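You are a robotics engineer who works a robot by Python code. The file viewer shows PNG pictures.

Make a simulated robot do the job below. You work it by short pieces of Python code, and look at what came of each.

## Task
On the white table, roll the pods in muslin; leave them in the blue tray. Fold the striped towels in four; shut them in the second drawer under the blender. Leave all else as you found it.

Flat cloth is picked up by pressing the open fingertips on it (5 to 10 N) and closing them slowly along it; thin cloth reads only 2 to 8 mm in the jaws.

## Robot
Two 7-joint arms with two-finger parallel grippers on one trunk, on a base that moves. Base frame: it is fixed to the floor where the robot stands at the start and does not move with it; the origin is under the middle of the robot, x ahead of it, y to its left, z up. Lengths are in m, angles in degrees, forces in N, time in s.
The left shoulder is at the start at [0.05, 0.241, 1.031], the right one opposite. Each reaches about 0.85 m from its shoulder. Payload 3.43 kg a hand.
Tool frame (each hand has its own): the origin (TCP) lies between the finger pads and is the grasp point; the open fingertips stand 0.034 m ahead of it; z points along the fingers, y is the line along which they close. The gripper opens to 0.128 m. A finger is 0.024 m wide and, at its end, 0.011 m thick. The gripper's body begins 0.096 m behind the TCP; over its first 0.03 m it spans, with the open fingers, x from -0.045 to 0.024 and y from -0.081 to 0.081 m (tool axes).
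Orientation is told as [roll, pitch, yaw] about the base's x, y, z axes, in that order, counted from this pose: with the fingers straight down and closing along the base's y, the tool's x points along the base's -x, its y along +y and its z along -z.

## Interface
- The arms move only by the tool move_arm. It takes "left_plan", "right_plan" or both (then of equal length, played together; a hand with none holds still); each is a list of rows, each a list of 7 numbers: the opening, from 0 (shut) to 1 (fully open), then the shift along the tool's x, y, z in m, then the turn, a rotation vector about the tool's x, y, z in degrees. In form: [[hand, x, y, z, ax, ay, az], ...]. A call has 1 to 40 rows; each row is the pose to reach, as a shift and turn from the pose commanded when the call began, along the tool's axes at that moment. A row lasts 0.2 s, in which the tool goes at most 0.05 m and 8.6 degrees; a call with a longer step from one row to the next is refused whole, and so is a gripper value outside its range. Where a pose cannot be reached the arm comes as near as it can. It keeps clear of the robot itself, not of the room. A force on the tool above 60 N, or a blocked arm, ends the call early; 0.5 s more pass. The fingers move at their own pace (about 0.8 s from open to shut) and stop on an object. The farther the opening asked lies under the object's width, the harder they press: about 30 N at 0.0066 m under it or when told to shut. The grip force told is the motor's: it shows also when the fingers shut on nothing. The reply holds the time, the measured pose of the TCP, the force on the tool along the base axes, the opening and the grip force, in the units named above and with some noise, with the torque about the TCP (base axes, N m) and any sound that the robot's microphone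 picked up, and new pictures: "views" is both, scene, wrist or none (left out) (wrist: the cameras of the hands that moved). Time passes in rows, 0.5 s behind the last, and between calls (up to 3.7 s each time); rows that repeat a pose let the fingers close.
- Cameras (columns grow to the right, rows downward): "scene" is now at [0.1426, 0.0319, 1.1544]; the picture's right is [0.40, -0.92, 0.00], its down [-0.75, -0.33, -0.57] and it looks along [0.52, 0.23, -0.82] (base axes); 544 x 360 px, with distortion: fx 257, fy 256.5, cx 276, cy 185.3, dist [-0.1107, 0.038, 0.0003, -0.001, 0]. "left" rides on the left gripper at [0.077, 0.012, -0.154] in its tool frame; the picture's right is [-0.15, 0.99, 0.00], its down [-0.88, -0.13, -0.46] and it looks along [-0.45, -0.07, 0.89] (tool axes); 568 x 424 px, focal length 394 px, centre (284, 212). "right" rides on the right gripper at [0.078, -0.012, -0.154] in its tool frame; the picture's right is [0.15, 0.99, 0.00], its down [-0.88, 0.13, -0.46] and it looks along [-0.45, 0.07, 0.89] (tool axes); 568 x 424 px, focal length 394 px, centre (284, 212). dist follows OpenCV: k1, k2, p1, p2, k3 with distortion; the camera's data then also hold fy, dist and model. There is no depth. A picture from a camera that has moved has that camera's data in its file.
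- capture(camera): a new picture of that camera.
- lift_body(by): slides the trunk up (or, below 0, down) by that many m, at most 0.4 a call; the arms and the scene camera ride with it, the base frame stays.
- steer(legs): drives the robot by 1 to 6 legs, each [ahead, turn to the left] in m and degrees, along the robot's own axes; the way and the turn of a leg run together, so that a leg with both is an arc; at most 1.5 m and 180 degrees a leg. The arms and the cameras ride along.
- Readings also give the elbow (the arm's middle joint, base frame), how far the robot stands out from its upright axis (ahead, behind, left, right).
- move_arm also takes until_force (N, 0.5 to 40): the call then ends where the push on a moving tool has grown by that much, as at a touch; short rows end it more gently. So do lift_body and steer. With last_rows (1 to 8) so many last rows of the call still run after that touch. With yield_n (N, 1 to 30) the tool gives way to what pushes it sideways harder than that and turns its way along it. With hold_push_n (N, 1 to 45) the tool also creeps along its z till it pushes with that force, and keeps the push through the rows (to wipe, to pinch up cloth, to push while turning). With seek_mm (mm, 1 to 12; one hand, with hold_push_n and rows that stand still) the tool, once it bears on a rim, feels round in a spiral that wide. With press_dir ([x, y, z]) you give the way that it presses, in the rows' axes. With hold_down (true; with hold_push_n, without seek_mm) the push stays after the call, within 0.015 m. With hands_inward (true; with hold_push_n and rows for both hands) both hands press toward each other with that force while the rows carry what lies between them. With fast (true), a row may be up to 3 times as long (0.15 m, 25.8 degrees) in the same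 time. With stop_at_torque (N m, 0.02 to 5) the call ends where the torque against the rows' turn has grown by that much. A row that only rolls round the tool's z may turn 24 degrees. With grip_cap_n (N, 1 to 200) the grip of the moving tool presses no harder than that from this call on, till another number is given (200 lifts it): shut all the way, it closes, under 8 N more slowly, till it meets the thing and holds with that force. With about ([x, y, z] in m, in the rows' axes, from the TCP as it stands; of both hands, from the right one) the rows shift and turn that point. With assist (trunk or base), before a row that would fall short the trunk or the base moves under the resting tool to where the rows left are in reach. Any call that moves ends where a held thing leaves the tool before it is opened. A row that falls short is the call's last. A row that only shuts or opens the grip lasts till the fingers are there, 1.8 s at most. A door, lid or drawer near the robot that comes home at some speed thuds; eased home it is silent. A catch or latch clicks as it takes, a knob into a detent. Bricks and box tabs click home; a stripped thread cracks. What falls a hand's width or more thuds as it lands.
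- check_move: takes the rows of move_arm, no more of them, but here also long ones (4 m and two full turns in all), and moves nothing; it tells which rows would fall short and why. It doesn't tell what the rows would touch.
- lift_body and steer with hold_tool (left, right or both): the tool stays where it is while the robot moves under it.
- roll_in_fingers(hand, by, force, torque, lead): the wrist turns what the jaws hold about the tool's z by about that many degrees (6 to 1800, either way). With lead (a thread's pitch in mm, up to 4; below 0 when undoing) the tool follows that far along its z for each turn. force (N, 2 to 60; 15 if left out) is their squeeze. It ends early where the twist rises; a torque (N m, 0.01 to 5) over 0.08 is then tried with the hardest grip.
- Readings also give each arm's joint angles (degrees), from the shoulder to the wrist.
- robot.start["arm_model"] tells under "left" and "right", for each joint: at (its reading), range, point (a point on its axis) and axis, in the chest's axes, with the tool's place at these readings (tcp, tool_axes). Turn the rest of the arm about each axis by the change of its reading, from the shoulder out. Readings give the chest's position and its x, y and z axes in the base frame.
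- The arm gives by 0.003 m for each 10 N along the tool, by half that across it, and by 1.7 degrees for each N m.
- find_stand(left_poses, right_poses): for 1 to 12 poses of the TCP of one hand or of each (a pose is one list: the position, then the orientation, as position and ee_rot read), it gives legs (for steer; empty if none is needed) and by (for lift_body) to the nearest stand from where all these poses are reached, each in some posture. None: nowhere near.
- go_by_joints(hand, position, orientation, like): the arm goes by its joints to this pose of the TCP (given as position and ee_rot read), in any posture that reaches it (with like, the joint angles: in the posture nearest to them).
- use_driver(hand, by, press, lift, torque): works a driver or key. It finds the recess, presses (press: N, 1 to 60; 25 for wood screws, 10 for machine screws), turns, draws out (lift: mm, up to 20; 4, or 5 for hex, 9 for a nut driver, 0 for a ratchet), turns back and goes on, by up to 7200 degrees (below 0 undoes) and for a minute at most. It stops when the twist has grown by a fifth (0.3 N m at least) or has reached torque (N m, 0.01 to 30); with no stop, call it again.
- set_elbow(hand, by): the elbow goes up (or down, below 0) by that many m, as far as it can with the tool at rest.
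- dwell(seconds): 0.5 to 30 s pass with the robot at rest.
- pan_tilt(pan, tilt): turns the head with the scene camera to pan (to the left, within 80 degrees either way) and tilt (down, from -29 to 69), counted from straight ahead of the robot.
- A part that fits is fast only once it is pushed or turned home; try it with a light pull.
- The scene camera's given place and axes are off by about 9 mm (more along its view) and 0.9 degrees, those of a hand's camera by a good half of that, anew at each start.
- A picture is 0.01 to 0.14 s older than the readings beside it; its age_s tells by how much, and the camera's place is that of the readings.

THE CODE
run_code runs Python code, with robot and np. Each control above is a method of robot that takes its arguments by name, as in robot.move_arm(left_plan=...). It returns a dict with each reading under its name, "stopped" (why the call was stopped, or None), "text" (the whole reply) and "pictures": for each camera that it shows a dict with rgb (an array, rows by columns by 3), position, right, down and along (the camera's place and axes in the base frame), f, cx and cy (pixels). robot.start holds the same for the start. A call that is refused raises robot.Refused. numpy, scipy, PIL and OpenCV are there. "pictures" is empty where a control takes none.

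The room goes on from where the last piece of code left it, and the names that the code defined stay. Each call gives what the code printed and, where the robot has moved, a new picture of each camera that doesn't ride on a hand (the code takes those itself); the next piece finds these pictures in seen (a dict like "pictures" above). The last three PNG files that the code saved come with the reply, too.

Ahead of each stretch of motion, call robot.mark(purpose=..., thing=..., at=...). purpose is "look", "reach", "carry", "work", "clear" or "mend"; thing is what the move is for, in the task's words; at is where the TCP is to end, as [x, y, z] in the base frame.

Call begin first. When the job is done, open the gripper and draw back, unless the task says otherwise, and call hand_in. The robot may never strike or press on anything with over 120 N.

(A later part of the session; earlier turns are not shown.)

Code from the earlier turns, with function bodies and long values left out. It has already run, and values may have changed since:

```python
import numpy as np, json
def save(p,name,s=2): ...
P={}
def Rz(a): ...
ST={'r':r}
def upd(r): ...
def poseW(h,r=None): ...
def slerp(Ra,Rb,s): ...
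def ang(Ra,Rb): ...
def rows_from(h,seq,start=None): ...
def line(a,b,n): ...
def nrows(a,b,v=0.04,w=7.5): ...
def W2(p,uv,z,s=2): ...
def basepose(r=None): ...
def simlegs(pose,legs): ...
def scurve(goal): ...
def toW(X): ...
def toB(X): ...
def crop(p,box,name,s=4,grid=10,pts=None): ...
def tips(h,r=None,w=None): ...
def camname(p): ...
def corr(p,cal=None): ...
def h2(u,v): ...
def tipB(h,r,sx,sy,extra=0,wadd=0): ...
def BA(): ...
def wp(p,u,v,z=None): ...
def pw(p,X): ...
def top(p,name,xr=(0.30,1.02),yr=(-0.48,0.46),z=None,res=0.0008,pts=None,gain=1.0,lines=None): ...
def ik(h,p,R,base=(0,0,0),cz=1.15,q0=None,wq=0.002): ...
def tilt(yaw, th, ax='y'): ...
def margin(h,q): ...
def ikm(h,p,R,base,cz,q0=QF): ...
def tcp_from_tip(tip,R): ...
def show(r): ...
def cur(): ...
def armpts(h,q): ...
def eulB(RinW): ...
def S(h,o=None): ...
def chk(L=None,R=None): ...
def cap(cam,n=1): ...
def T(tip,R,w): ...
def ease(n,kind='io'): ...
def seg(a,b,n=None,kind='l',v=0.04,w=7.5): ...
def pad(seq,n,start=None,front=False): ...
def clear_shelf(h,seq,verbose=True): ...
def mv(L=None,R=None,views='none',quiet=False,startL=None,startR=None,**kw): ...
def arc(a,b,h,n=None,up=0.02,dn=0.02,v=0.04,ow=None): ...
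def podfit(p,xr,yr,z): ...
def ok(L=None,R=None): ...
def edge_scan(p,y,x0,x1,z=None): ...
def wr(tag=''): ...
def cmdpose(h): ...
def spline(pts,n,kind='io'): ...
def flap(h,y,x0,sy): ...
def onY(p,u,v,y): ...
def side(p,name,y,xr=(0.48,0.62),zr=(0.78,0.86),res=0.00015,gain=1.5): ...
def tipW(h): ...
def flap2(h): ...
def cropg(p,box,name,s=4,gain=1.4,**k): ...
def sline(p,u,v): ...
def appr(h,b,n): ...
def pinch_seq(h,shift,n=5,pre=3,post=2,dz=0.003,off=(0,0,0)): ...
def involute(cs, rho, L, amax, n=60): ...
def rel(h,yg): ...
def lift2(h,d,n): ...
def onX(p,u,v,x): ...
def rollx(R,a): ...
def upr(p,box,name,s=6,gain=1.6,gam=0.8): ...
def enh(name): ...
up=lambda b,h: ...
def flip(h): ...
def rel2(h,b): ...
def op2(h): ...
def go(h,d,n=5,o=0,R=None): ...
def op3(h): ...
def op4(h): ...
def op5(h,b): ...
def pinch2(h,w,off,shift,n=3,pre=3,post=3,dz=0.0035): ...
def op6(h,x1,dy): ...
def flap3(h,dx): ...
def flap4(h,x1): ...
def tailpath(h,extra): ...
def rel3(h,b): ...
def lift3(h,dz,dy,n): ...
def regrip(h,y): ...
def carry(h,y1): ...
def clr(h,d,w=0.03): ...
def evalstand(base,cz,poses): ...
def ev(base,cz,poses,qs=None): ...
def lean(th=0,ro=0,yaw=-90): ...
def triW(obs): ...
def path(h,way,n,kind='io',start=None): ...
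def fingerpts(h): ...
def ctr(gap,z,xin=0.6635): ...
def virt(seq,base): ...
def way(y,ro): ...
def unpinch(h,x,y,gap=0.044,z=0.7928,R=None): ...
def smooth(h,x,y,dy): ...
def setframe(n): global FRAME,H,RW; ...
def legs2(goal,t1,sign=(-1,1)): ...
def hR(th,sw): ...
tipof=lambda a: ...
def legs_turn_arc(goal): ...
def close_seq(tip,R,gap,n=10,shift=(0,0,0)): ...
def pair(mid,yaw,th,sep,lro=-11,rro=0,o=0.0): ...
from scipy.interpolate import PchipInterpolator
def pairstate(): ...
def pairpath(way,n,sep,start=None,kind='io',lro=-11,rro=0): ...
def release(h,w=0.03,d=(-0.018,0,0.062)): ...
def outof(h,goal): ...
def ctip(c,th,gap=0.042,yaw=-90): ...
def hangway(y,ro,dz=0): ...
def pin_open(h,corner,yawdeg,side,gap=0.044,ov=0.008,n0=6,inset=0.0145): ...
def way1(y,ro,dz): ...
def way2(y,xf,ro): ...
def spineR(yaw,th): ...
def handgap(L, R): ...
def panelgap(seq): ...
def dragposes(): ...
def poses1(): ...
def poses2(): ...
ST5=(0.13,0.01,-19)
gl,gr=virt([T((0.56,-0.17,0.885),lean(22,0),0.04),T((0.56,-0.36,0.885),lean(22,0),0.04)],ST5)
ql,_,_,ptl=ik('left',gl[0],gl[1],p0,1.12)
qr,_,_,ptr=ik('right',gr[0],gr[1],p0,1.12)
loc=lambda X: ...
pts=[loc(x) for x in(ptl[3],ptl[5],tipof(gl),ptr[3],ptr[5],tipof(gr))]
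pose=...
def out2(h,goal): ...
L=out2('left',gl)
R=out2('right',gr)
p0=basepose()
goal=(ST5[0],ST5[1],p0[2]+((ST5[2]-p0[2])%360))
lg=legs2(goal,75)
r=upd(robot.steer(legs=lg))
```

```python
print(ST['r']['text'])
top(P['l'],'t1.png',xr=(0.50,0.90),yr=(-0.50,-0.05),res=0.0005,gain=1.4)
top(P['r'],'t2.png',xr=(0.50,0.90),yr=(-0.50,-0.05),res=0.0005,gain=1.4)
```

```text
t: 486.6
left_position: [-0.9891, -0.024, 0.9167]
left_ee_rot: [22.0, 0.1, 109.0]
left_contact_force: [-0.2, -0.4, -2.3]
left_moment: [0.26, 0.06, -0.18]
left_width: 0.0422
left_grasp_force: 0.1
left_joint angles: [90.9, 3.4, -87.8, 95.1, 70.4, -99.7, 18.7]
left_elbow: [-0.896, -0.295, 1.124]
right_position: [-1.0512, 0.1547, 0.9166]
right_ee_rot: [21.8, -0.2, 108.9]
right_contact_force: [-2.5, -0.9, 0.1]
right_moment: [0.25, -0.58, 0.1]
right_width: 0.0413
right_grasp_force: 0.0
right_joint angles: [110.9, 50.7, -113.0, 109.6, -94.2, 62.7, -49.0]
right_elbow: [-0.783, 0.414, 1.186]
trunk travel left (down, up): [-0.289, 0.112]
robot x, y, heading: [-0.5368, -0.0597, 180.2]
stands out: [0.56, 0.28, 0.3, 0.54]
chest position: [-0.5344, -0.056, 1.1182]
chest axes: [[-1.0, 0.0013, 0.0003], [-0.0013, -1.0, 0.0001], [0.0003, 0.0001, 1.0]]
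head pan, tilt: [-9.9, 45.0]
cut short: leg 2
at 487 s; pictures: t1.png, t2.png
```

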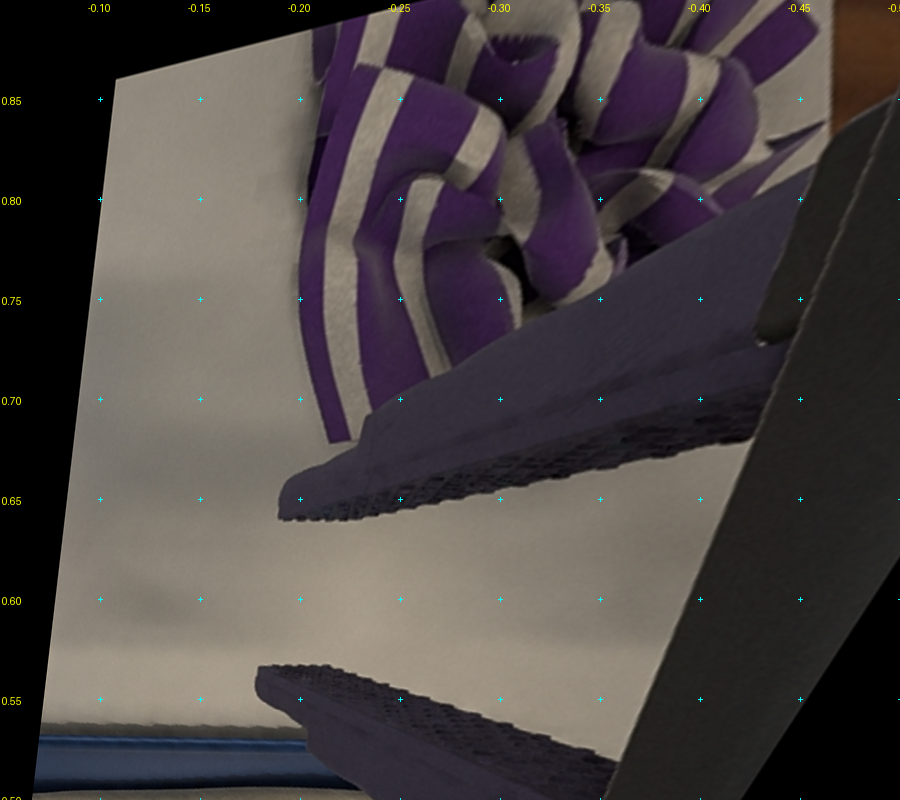

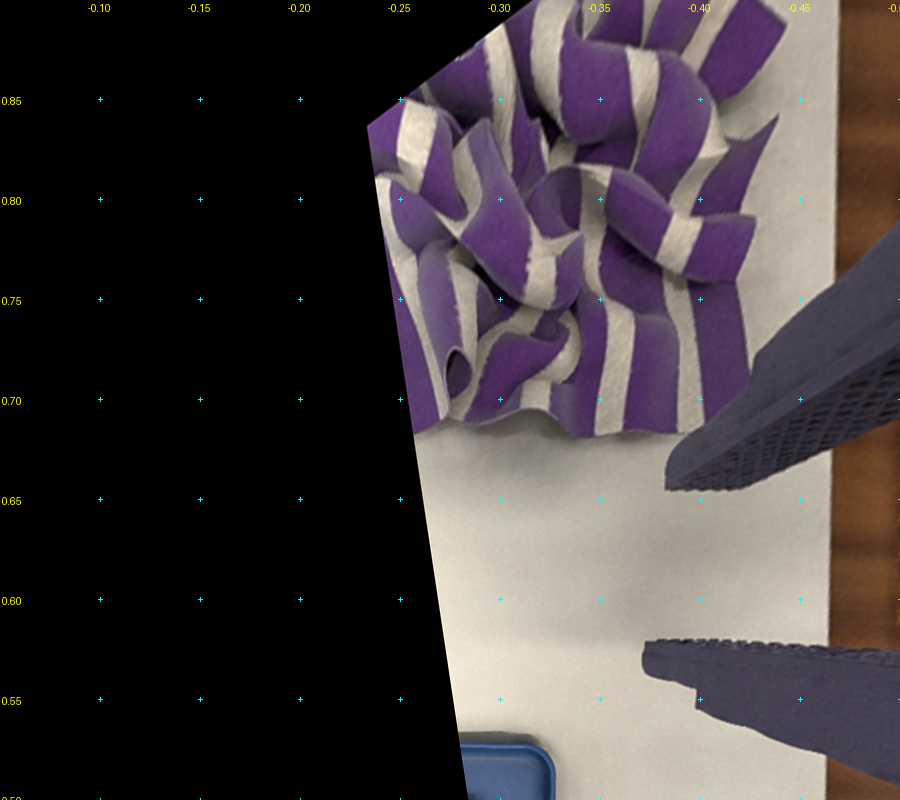

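```python
cL=np.array([0.690,-0.229,0.797]); cR=np.array([0.696,-0.413,0.797]); G_=0.044
def reachc(h,c):
    return path(h,[ctip(c+[-0.02,0,0.03],26,G_),ctip(c,26,G_)],9)
L=reachc('left',cL); R=reachc('right',cR); ok(L,R); clear_shelf('left',L); clear_shelf('right',R); print(handgap(L,R))
robot.mark(purpose='reach',thing='near corners of the purple striped towel',at=list(toB(R[-1][0])))
mv(L,R)
P['s']=cap('scene'); save(P['s'],'s.png'); wr()
```

```text
left shelf clearance 0.047 joint margin 12 ik err 0.0000
right shelf clearance 0.043 joint margin 34 ik err 0.0000
[0.11  0.109 0.108 0.107 0.106 0.106 0.106 0.106 0.106]
left tcp [ 0.7049 -0.2288  0.8421] tip [ 0.7198 -0.2286  0.8115] eul [ 26.    0.3 -90. ] w 0.0422 g 0.0 F [ 0.2 -0.4 -1.9] q [84, -11, -93, 47, 61, -80, -9]
right tcp [ 0.7109 -0.4129  0.8415] tip [ 0.7257 -0.413   0.8109] eul [ 25.8  -0.2 -89.9] w 0.0442 g 0.1 F [ 0.2  0.9 -0.2] q [93, 31, -109, 63, -87, 50, -75]
t 488.8 base [  0.137   0.017 -18.4  ] cz 1.1191 stopped None
["left joints allow a turn about the tool's z of: [160.0, -190.0]", "right joints allow a turn about the tool's z of: [250.0, -90.0]"]
at 489 s; pictures: scene, s.png, wr.png
```

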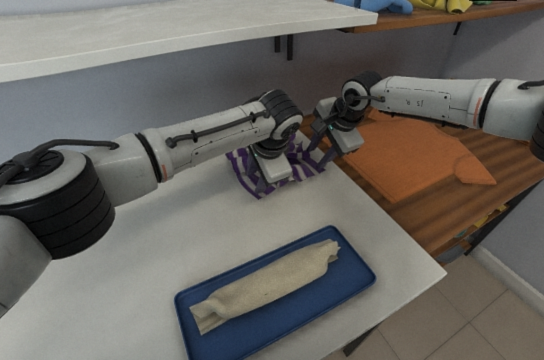

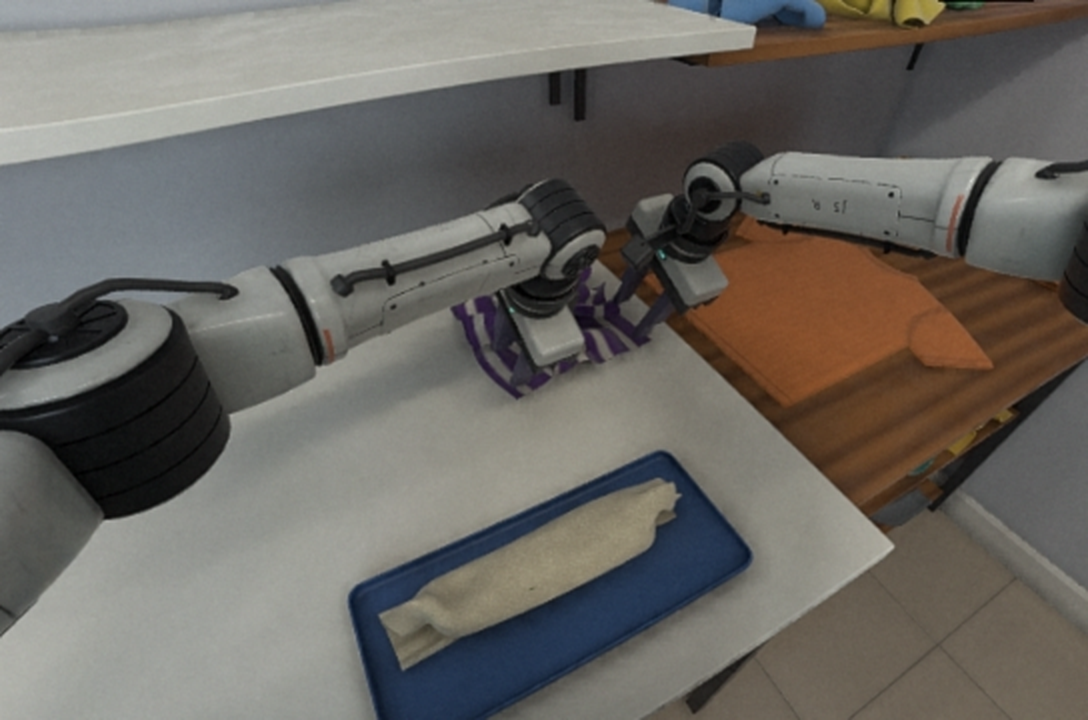

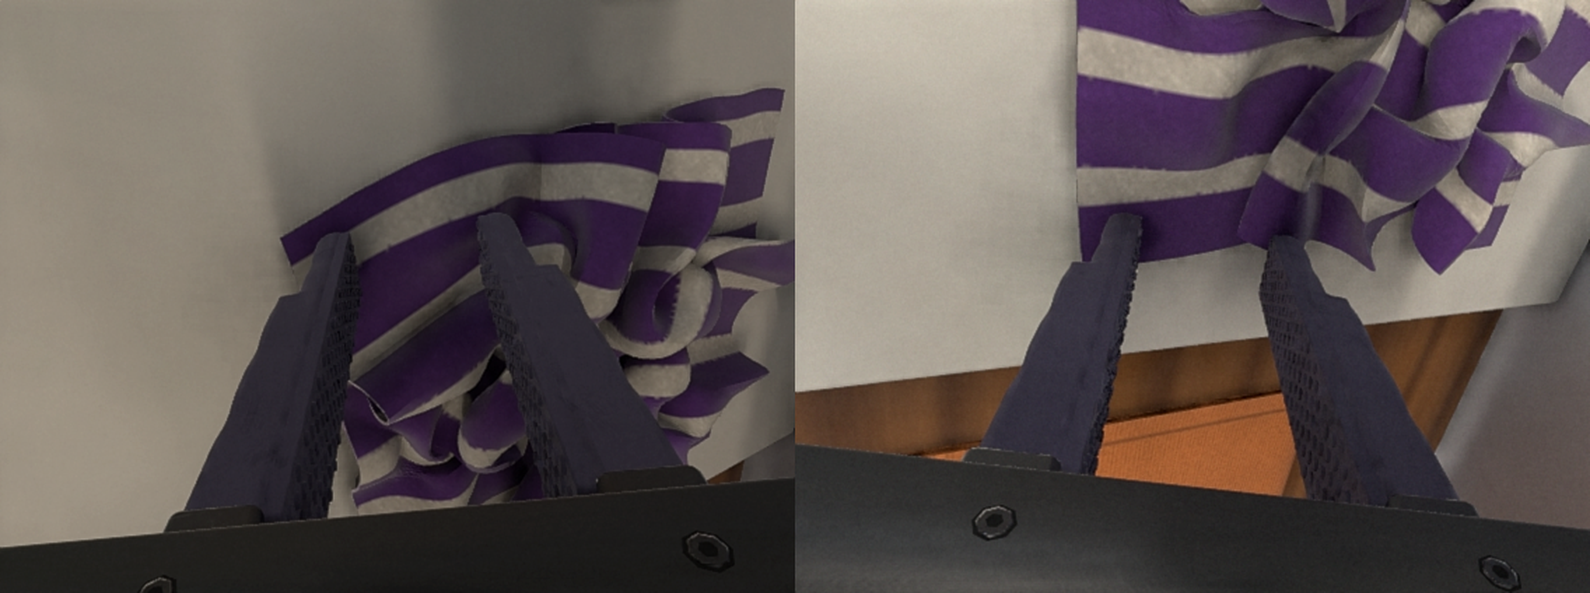

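```python
ZC=0.7902
c0L=np.array([0.690,-0.229,ZC]); c0R=np.array([0.696,-0.413,ZC])
robot.mark(purpose='work',thing='draw out and spread the purple striped towel',at=list(toB(np.array([0.59,-0.385,0.825]))))
aL=T(*ctip(c0L,26,G_)); aR=T(*ctip(c0R,26,G_))
mv(seg(S('left',G_/0.128),aL,n=3),seg(S('right',G_/0.128),aR,n=3))
```

```text
left tcp [ 0.705  -0.2291  0.8369] tip [ 0.7198 -0.2292  0.8063] eul [ 25.7  -0.2 -89.9] w 0.0419 g 0.0 F [ 1.9 -0.6  2.9] q [83, -11, -93, 47, 60, -79, -9]
right tcp [ 0.7105 -0.4128  0.8358] tip [ 0.7254 -0.4126  0.8053] eul [ 26.1   0.2 -89.9] w 0.034 g 0.0 F [0.8 0.4 0. ] q [92, 31, -109, 63, -87, 50, -75]
t 490.0 base [  0.137   0.017 -18.4  ] cz 1.1191 stopped None
["left joints allow a turn about the tool's z of: [160.0, -190.0]", "right joints allow a turn about the tool's z of: [250.0, -90.0]"]
at 490 s; pictures: scene
```

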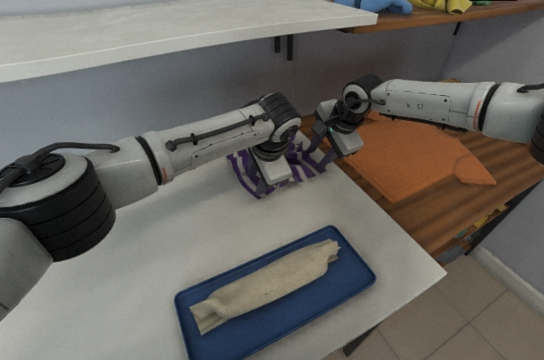

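```python
wr(); print(ST['r']['text'])
```

```text
t: 490.0
left_position: [-1.1537, -0.0078, 0.8369]
left_ee_rot: [25.7, -0.2, 108.7]
left_contact_force: [-2.0, 0.0, 2.9]
left_moment: [0.31, -0.56, -0.06]
left_width: 0.0419
left_grasp_force: 0.0
left_joint angles: [82.9, -10.8, -92.7, 47.1, 60.3, -79.1, -9.1]
left_elbow: [-0.883, -0.219, 1.081]
right_position: [-1.2174, 0.1645, 0.8358]
right_ee_rot: [26.1, 0.2, 108.7]
right_contact_force: [-0.6, -0.6, 0.0]
right_moment: [0.19, -0.16, 0.07]
right_width: 0.034
right_grasp_force: 0.0
right_joint angles: [92.0, 31.1, -108.9, 63.4, -86.8, 49.5, -74.9]
right_elbow: [-0.86, 0.33, 1.122]
left joints allow a turn about the tool's z of: [160.0, -190.0]
right joints allow a turn about the tool's z of: [250.0, -90.0]
trunk travel left (down, up): [-0.289, 0.112]
robot x, y, heading: [-0.5369, -0.0597, 180.2]
stands out: [0.72, 0.28, 0.3, 0.46]
chest position: [-0.5344, -0.0561, 1.1191]
chest axes: [[-1.0, 0.0011, 0.0004], [-0.0011, -1.0, 0.0], [0.0004, 0.0, 1.0]]
head pan, tilt: [-9.9, 45.0]
at 490 s; pictures: wr.png
```

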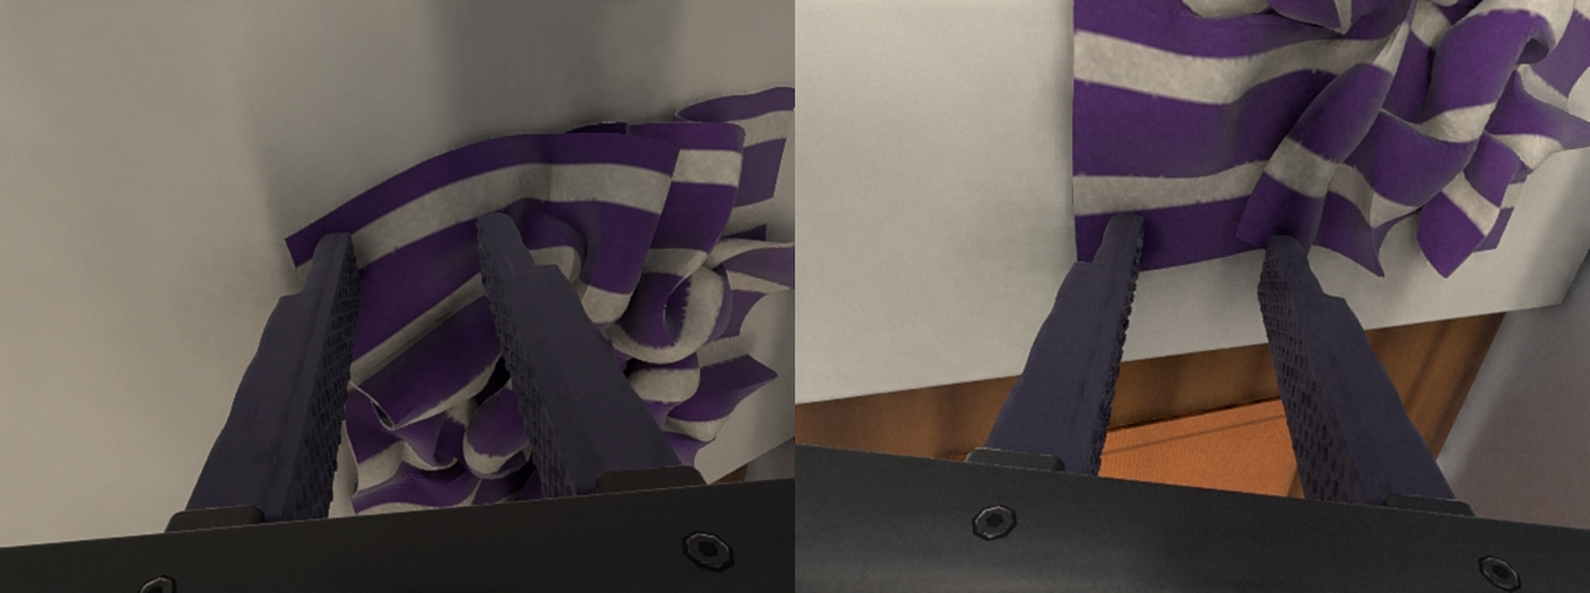

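```python
zl,zr=0.7900,0.7890
sL=T(*ctip([0.690,-0.229,zl],26,G_)); sR=T(*ctip([0.696,-0.413,zr],26,G_))
def dragseq(pts,z,ths,yaws,n):
    pts=np.array(pts); d=np.r_[0,np.cumsum(np.linalg.norm(np.diff(pts,axis=0),axis=1))]; d/=d[-1]
    cs=PchipInterpolator(d,pts); out=[]
    for s in ease(n,'io'):
        x,y=cs(s); R_=Rz(np.radians(yaws[0]+(yaws[1]-yaws[0])*s))@lean(ths[0]+(ths[1]-ths[0])*s,0)
        out.append(T(np.array([x,y,z])+R_[:,1]*(G_/2+0.011),R_,G_))
    return out
L=[sL]+dragseq([(0.690,-0.229),(0.648,-0.150),(0.612,-0.116),(0.568,-0.103)],zl,(26,15),(0,-8),14)
R=[sR]+dragseq([(0.696,-0.413),(0.655,-0.398),(0.615,-0.388),(0.568,-0.383)],zr,(26,15),(0,0),14)
ok(L,R); clear_shelf('left',L); clear_shelf('right',R)
mv(L,R)
P['s']=cap('scene'); save(P['s'],'s.png'); wr()
```

```text
left shelf clearance 0.054 joint margin 12 ik err 0.0000
right shelf clearance 0.057 joint margin 32 ik err 0.0000
left tcp [ 0.5915 -0.1067  0.8336] tip [ 0.6003 -0.108   0.8008] eul [ 15.3  -0.1 -98. ] w 0.0439 g 0.1 F [ 3.2 -0.8  6.8] q [84, 17, -93, 99, 68, -87, 4]
right tcp [ 0.5925 -0.3824  0.8329] tip [ 0.6013 -0.3823  0.8001] eul [ 15.1   0.1 -90.1] w 0.0429 g 0.0 F [1.8 0.6 4.6] q [100, 43, -115, 91, -90, 59, -60]
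t 493.8 base [  0.137   0.017 -18.4  ] cz 1.1182 stopped None
["left joints allow a turn about the tool's z of: [180.0, -190.0]", "right joints allow a turn about the tool's z of: [230.0, -110.0]"]
at 494 s; pictures: scene, s.png, wr.png
```

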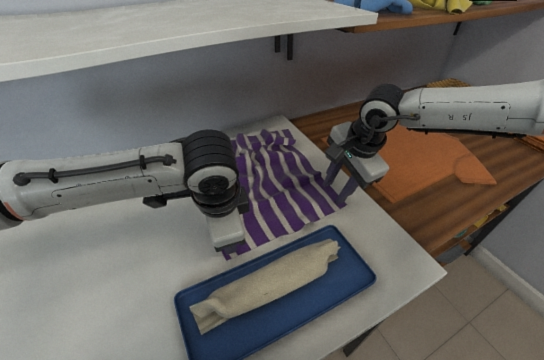

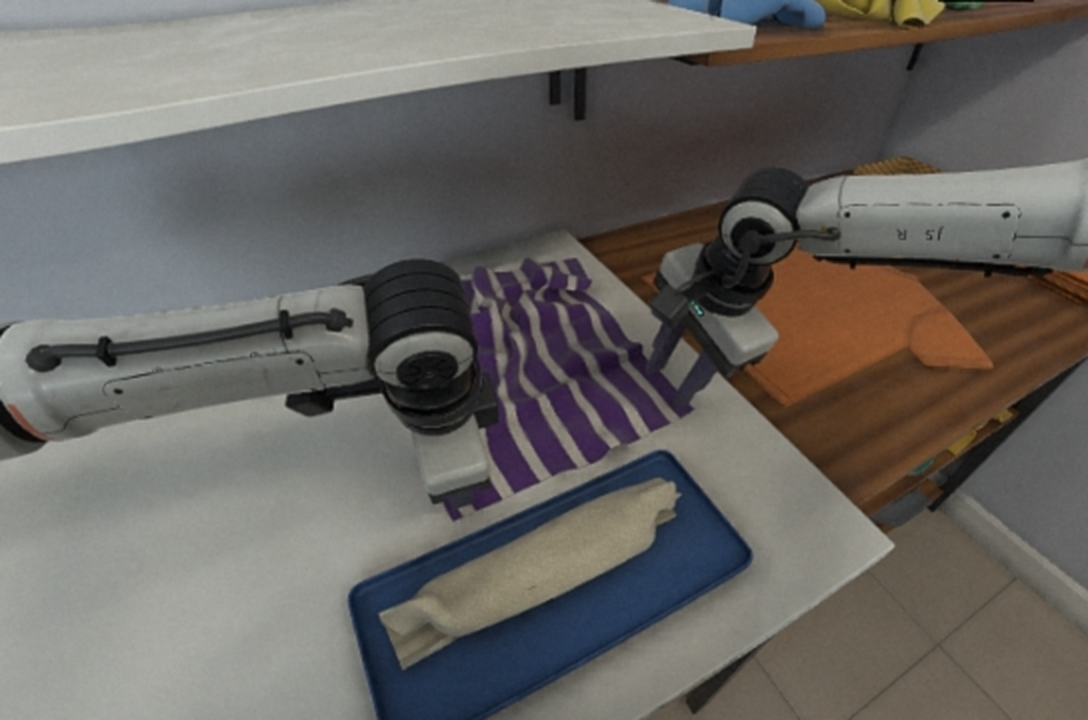

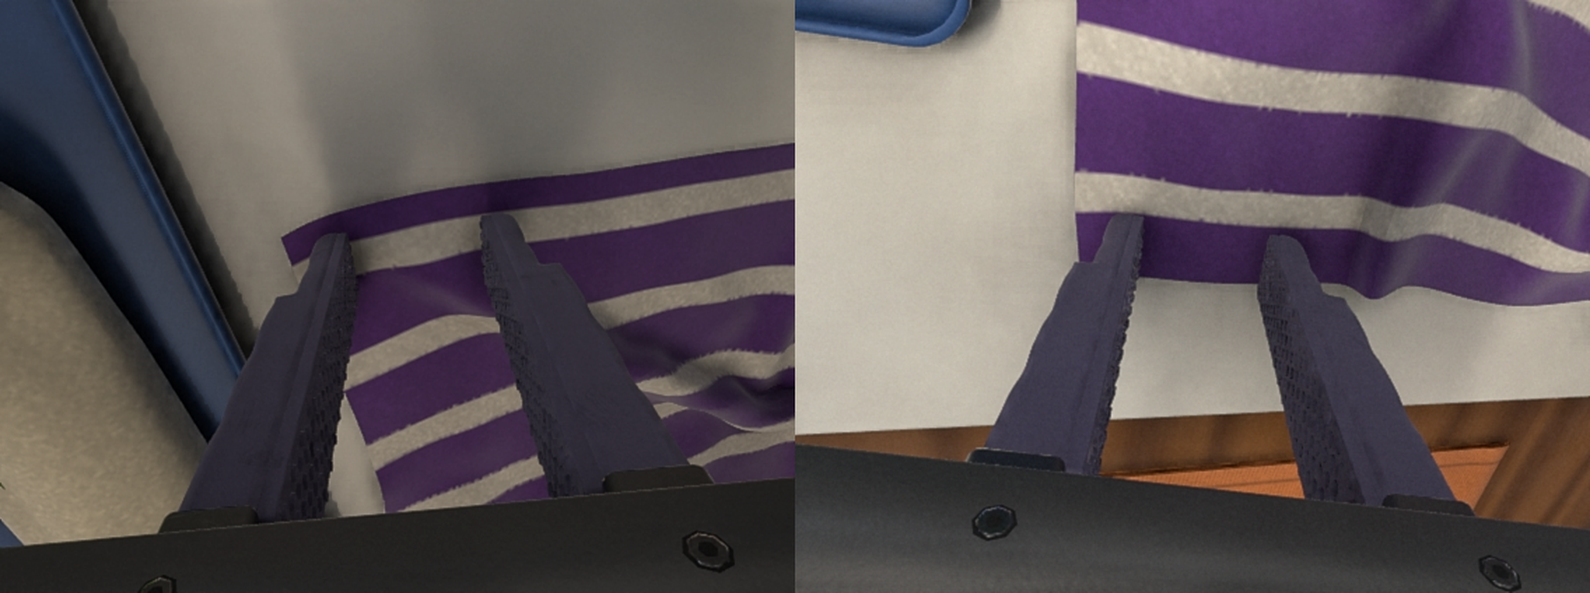

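```python
top(P['l'],'t1.png',xr=(0.50,0.72),yr=(-0.25,-0.03),z=0.793,res=0.00025,gain=1.6)
top(P['r'],'t2.png',xr=(0.50,0.72),yr=(-0.47,-0.25),z=0.793,res=0.00025,gain=1.4)
top(P['s'],'t3.png',xr=(0.45,1.0),yr=(-0.50,0.1),z=0.793,res=0.0007,gain=1.4)
print(fingerpts('left').round(4)[:,:2].tolist()); print(fingerpts('right').round(4)[:,:2].tolist())
```

```text
[[0.5777, -0.117], [0.5672, -0.1155], [0.6196, -0.1228], [0.6301, -0.1243], [0.581, -0.0932], [0.5705, -0.0917], [0.623, -0.0991], [0.6335, -0.1006]]
[[0.5806, -0.3943], [0.57, -0.3942], [0.622, -0.3944], [0.6327, -0.3944], [0.5807, -0.3703], [0.57, -0.3702], [0.6221, -0.3704], [0.6327, -0.3704]]
at 494 s; pictures: t1.png, t2.png, t3.png
```

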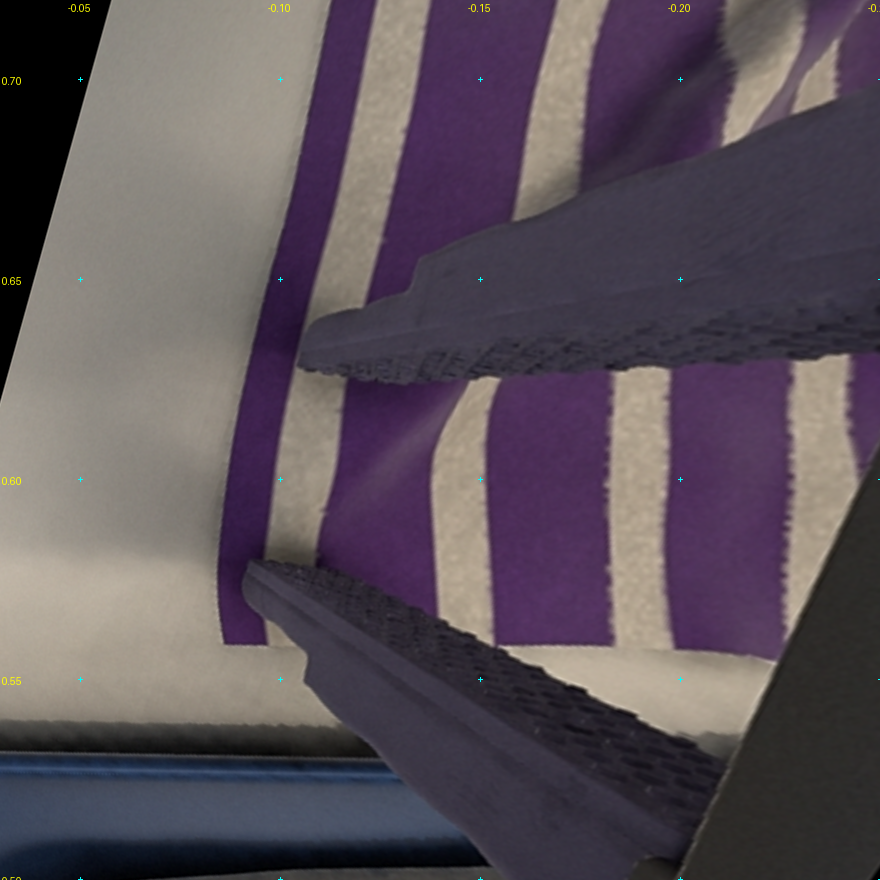

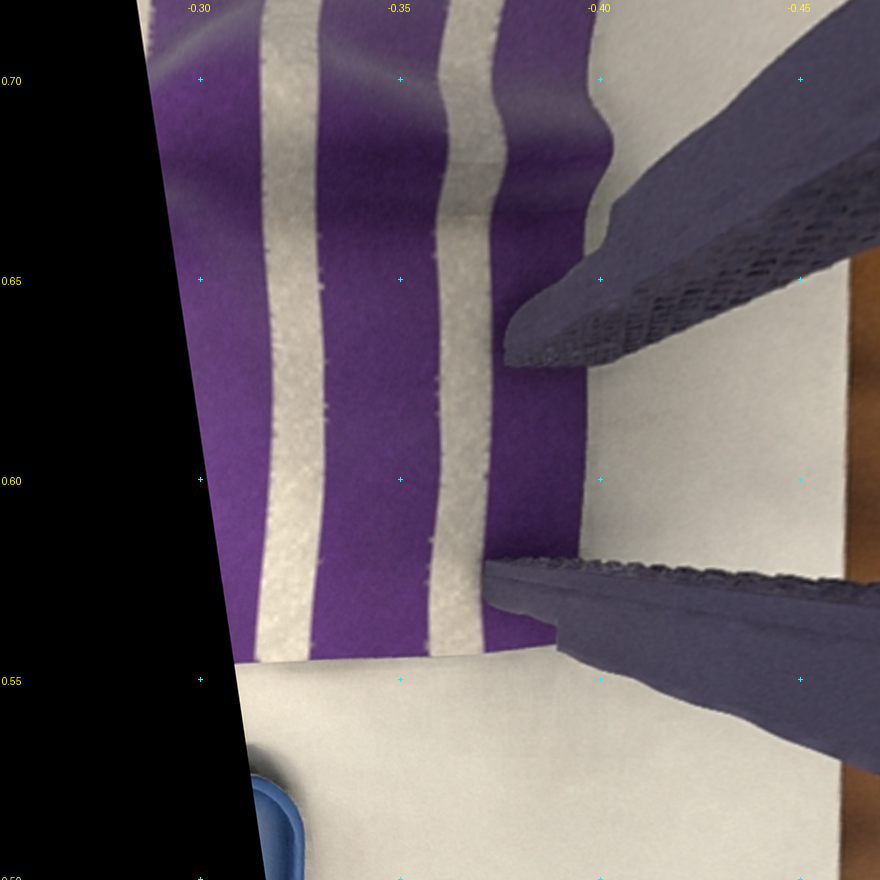

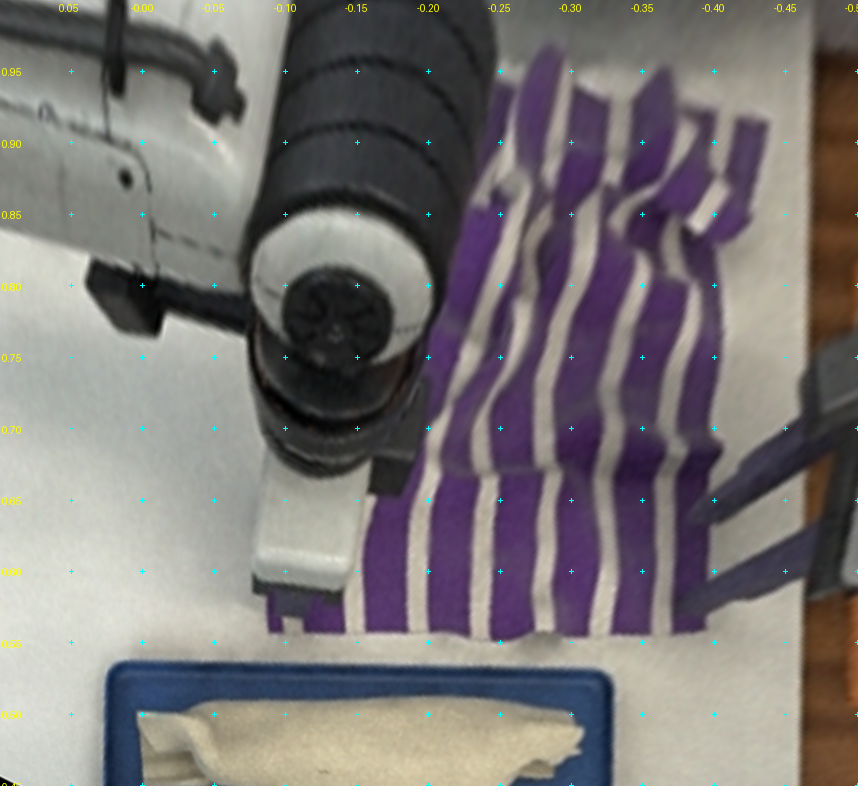

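```python
import linecache
cl=np.array([0.5888,-0.1012,0.7935]); cr=np.array([0.5885,-0.3805,0.7930])
Rl=lean(0,0,-93); Rr=lean(0,0,-92)
robot.mark(purpose='reach',thing='near corners of the purple striped towel',at=list(toB(cr+[0,0,0.034])))
def reset(h,c,R_):
    s=cmdpose(h); t=s[0]+s[1][:,2]*0.034; st=(s[0],s[1],G_/0.128)
    return path(h,[(t+[0,0,0.005],slerp(s[1],R_,0.15),G_),(c+[0,0,0.0045],R_,G_)],5,start=st),s
L,sl=reset('left',cl,Rl); R,sr=reset('right',cr,Rr)
ok(L,R); clear_shelf('left',L); clear_shelf('right',R)
mv(L,R,startL=sl,startR=sr); wr()
top(P['l'],'t1.png',xr=(0.52,0.68),yr=(-0.19,-0.03),z=0.793,res=0.00025,gain=1.6)
top(P['r'],'t2.png',xr=(0.52,0.68),yr=(-0.45,-0.29),z=0.793,res=0.00025,gain=1.4)
print(fingerpts('left').round(4)[:,:2].tolist()); print(fingerpts('right').round(4)[:,:2].tolist())
```

```text
left shelf clearance 0.049 joint margin 26 ik err 0.0000
right shelf clearance 0.053 joint margin 33 ik err 0.0000
left tcp [ 0.5874 -0.1006  0.8289] tip [ 0.5873 -0.1005  0.7949] eul [ -0.2   0.1 -93.2] w 0.0446 g 0.1 F [2.  0.5 0.3] q [81, 17, -88, 88, 82, -89, -4]
right tcp [ 0.5872 -0.3808  0.8298] tip [ 0.5872 -0.3807  0.7958] eul [ -0.1   0.2 -92. ] w 0.0432 g 0.0 F [ 0.8 -0.2 -0.2] q [98, 33, -113, 75, -78, 74, -68]
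t 495.2 base [  0.137   0.017 -18.4  ] cz 1.1182 stopped None
["left joints allow a turn about the tool's z of: [160.0, -180.0]", "right joints allow a turn about the tool's z of: [250.0, -100.0]"]
[[0.5643, -0.1113], [0.5534, -0.1107], [0.6089, -0.1138], [0.6199, -0.1144], [0.5657, -0.0873], [0.5547, -0.0867], [0.6102, -0.0898], [0.6212, -0.0904]]
[[0.5652, -0.3919], [0.5542, -0.3915], [0.6083, -0.3934], [0.6193, -0.3938], [0.566, -0.3679], [0.555, -0.3675], [0.6092, -0.3694], [0.6202, -0.3698]]
at 495 s; pictures: scene, wr.png, t1.png, t2.png
```

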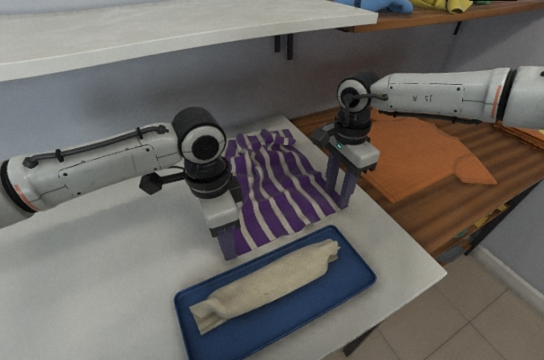

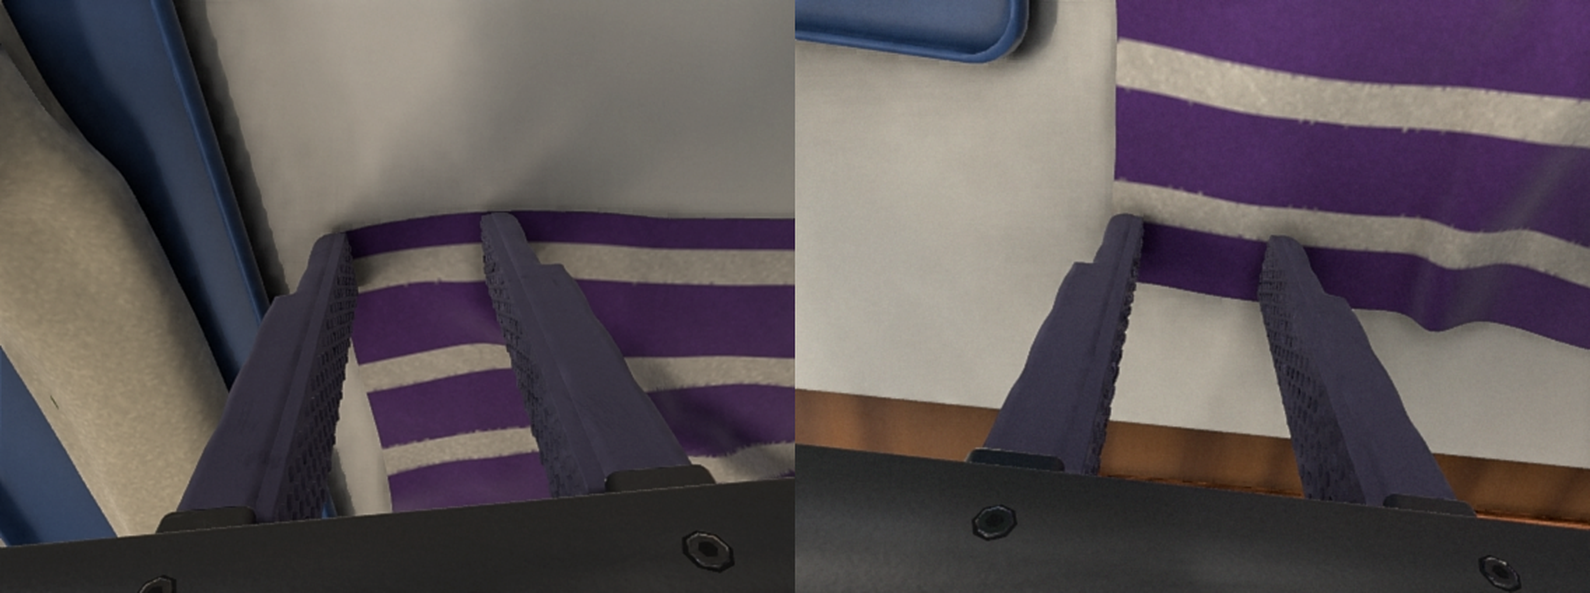

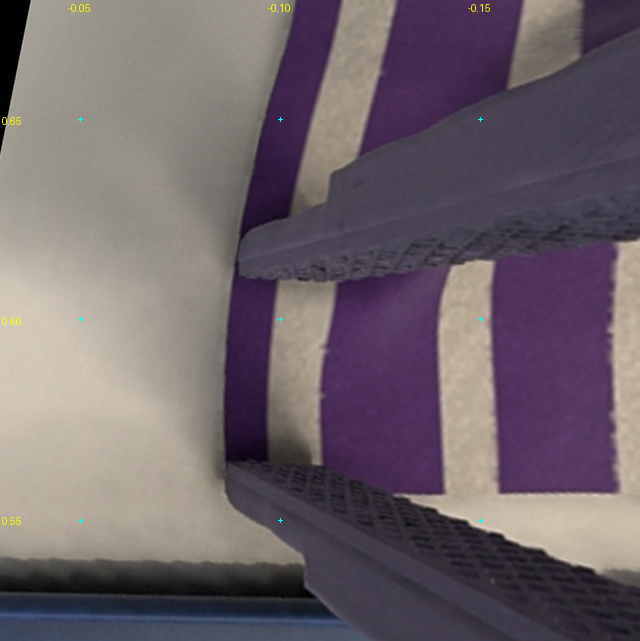

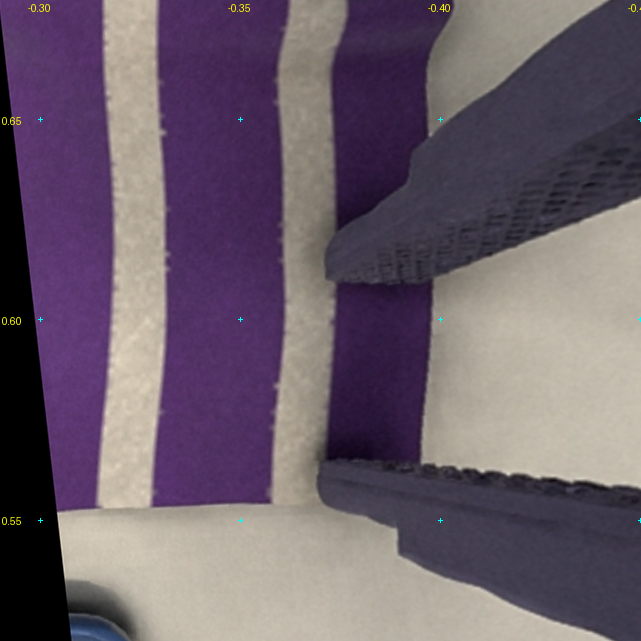

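```python
robot.mark(purpose='work',thing='pinch the corners of the purple striped towel',at=list(toB(np.array([0.582,-0.381,0.826]))))
cl=np.array([0.587,-0.1022,0.7930]); cr=np.array([0.5865,-0.381,0.7925])
L=close_seq(cl,Rl,0.044,n=8,shift=(-0.003,0,0)); R=close_seq(cr,Rr,0.044,n=8,shift=(-0.003,0,0))
ok(L,R); r=mv(L,R,hold_push_n=8); wr()
```

```text
left tcp [ 0.5849 -0.1025  0.8262] tip [ 0.5851 -0.1027  0.7922] eul [  0.2  -0.3 -92.6] w 0.0026 g 29.9 F [ 2.5 -1.1  7.1] q [80, 17, -88, 88, 81, -89, -3]
right tcp [ 0.5843 -0.3806  0.8257] tip [ 0.5845 -0.3809  0.7917] eul [  0.3  -0.6 -92. ] w 0.0026 g 29.9 F [1.5 0.6 7.9] q [97, 33, -113, 76, -80, 73, -67]
t 500.8 base [  0.137   0.017 -18.4  ] cz 1.1182 stopped None
["left joints allow a turn about the tool's z of: [170.0, -180.0]", "right joints allow a turn about the tool's z of: [240.0, -100.0]"]
at 501 s; pictures: scene, wr.png
```

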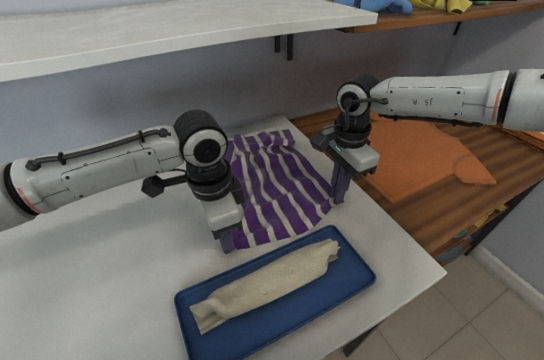

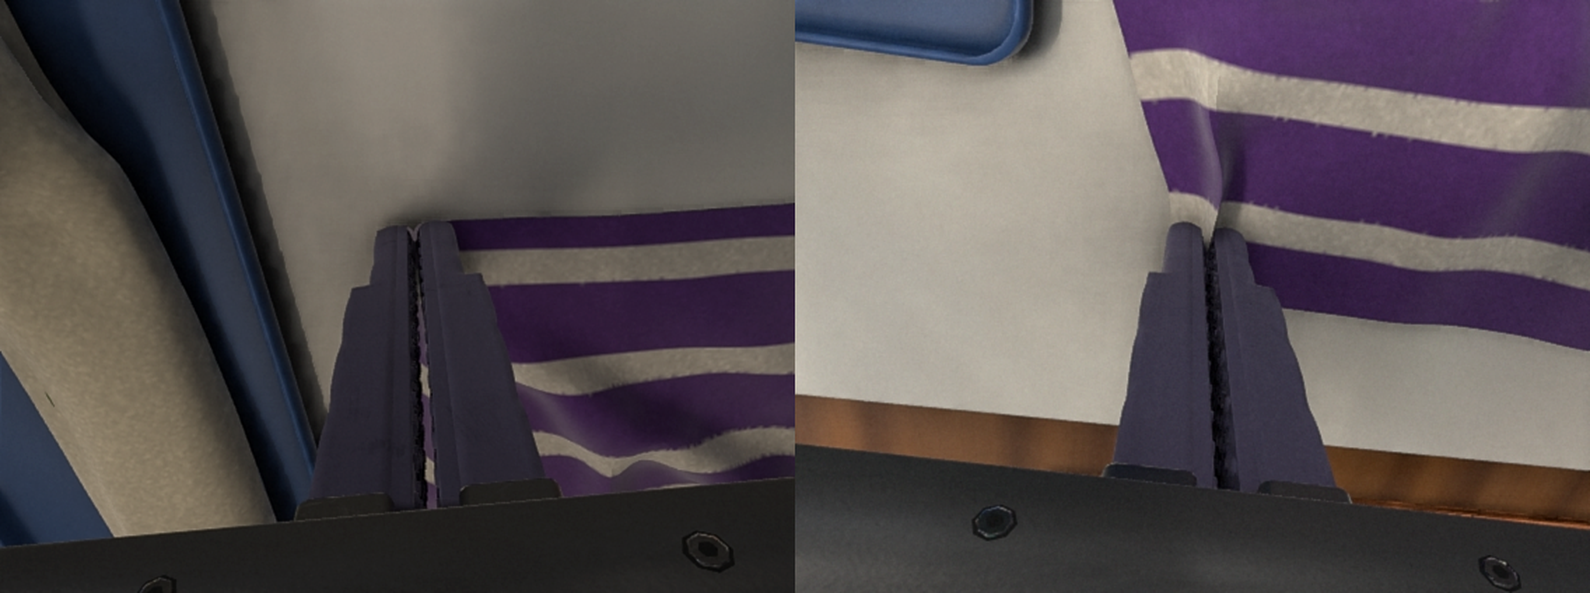

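```python
sl=cmdpose('left'); sr=cmdpose('right')
def liftway(y0,ro): return [((0.587,y0+0.004,0.84),lean(7,ro*0.1),0),((0.597,y0+0.07,0.97),lean(24,ro*0.5),0),((0.595,y0+0.16,1.145),lean(32,ro),0)]
L=path('left',liftway(-0.1025,-14),16,start=(sl[0],sl[1],0)); R=path('right',liftway(-0.381,6),16,start=(sr[0],sr[1],0))
print(chk(L,R)); clear_shelf('left',L); clear_shelf('right',R)
b,cz=cur(); ev(b,cz,[('left',tipof(x),x[1]) for x in L[1::3]]+[('left',tipof(L[-1]),L[-1][1])]+[('right',tipof(x),x[1]) for x in R[3::4]])
p0=basepose()
for lg in([[-0.10,24]],[[-0.11,28]]):
    for s in(0.25,0.5,0.75,1):
        q=simlegs(p0,[[lg[0][0]*s,lg[0][1]*s]]); f=lambda X:(Rz(np.radians(q[2]-p0[2]))@(np.array(X)-[p0[0],p0[1],0])+[q[0],q[1],0]).round(3)
        print(q.round(3),f(tipof(L[-1])),f(tipof(R[-1])))
```

```text
every row is in reach
left shelf clearance 0.032 joint margin 5 ik err 0.0000
right shelf clearance 0.031 joint margin 34 ik err 0.0000
   l [ 0.586 -0.101  0.82 ] q [83, 18, -87, 93, 79, -91, 2] m24 err 0 0.0 shelf 0.049 wrist [ 0.57 -0.1   1.09] elb [0.56 0.2  1.08]
   l [ 0.59  -0.084  0.883] q [89, 22, -84, 104, 78, -95, 10] m20 err 0 0.0 shelf 0.034 wrist [ 0.53 -0.07  1.15] elb [0.57 0.23 1.12]
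   l [ 0.597 -0.038  0.959] q [96, 31, -79, 118, 78, -100, 15] m15 err 0 0.0 shelf 0.036 wrist [ 0.49 -0.01  1.21] elb [0.56 0.28 1.15]
   l [0.597 0.005 1.043] q [104, 39, -71, 123, 85, -104, 13] m10 err 0 0.0 shelf 0.054 wrist [0.47 0.05 1.28] elb [0.54 0.32 1.19]
   l [0.596 0.041 1.113] q [111, 45, -64, 122, 92, -108, 9] m6 err 0 0.0 shelf 0.077 wrist [0.46 0.09 1.34] elb [0.53 0.35 1.21]
   l [0.595 0.058 1.145] q [114, 47, -61, 121, 95, -110, 6] m4 err 0 0.0 shelf 0.088 wrist [0.45 0.11 1.37] elb [0.52 0.37 1.22]
   r [ 0.588 -0.373  0.859] q [105, 42, -111, 89, -82, 71, -63] m36 err 0 0.0 shelf 0.068 wrist [ 0.54 -0.38  1.13] elb [ 0.27 -0.49  1.17]
   r [ 0.597 -0.317  0.958] q [114, 45, -105, 103, -85, 69, -50] m41 err 0 0.0 shelf 0.041 wrist [ 0.49 -0.33  1.21] elb [ 0.24 -0.49  1.21]
   r [ 0.597 -0.261  1.068] q [124, 41, -98, 103, -79, 74, -43] m40 err 0 0.0 shelf 0.071 wrist [ 0.47 -0.28  1.3 ] elb [ 0.24 -0.47  1.25]
   r [ 0.595 -0.221  1.145] q [130, 35, -94, 98, -74, 78, -41] m36 err 0 0.0 shelf 0.133 wrist [ 0.45 -0.24  1.37] elb [ 0.25 -0.45  1.29]
[  0.113   0.023 -12.4  ] [0.564 0.112 1.145] [ 0.593 -0.165  1.145]
[ 0.088  0.027 -6.4  ] [0.528 0.163 1.145] [ 0.586 -0.11   1.145]
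[ 0.063  0.029 -0.4  ] [0.486 0.209 1.145] [ 0.572 -0.056  1.145]
[0.038 0.028 5.6  ] [0.44  0.251 1.145] [ 0.553 -0.003  1.145]
[  0.11    0.024 -11.4  ] [0.56  0.12  1.145] [ 0.594 -0.156  1.145]
[ 0.083  0.028 -4.4  ] [0.518 0.178 1.145] [ 0.585 -0.092  1.145]
[0.056 0.028 2.6  ] [0.469 0.23  1.145] [ 0.569 -0.03   1.145]
[0.028 0.025 9.6  ] [0.414 0.276 1.145] [0.544 0.03  1.145]
at 501 s; pictures: scene
```

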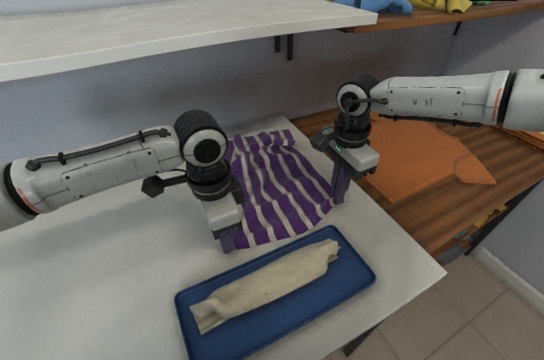

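```python
def liftway(y0,ro): return [((0.585,y0+0.004,0.84),lean(8,ro*0.15),0),((0.589,y0+0.07,0.97),lean(25,ro*0.6),0),((0.595,y0+0.16,1.145),lean(33,ro),0)]
L=path('left',liftway(-0.1025,-15),16,start=(sl[0],sl[1],0)); R=path('right',liftway(-0.3805,6),16,start=(sr[0],sr[1],0))
ok(L,R); clear_shelf('left',L); clear_shelf('right',R)
robot.mark(purpose='carry',thing='purple striped towel to the free part of the table',at=list(toB(np.array([0.39,0.097,1.25]))))
r=mv(L,R,startL=sl,startR=sr); print(toW(r['left_elbow']),toW(r['right_elbow']))
P['s']=cap('scene'); save(P['s'],'s.png'); wr()
```

```text
left shelf clearance 0.032 joint margin 6 ik err 0.0000
right shelf clearance 0.042 joint margin 34 ik err 0.0000
left tcp [0.5765 0.0637 1.1712] tip [0.595  0.0565 1.1436] eul [ 32.9 -14.7 -90.1] w 0.0026 g 30.1 F [ 1.5 -0.5 -2.3] q [120, 50, -69, 122, 97, -105, 7]
right tcp [ 0.5773 -0.2257  1.172 ] tip [ 0.5957 -0.2225  1.1436] eul [ 32.8   6.3 -89.9] w 0.0026 g 29.9 F [-0.6 -0.1 -1.2] q [130, 36, -94, 99, -75, 77, -40]
t 504.5 base [  0.137   0.017 -18.4  ] cz 1.1184 stopped None
["left joints allow a turn about the tool's z of: [170.0, -160.0]", "right joints allow a turn about the tool's z of: [240.0, -130.0]"]
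[0.5032 0.3803 1.233 ] [ 0.2443 -0.4516  1.286 ]
at 507 s; pictures: scene, s.png, wr.png
```

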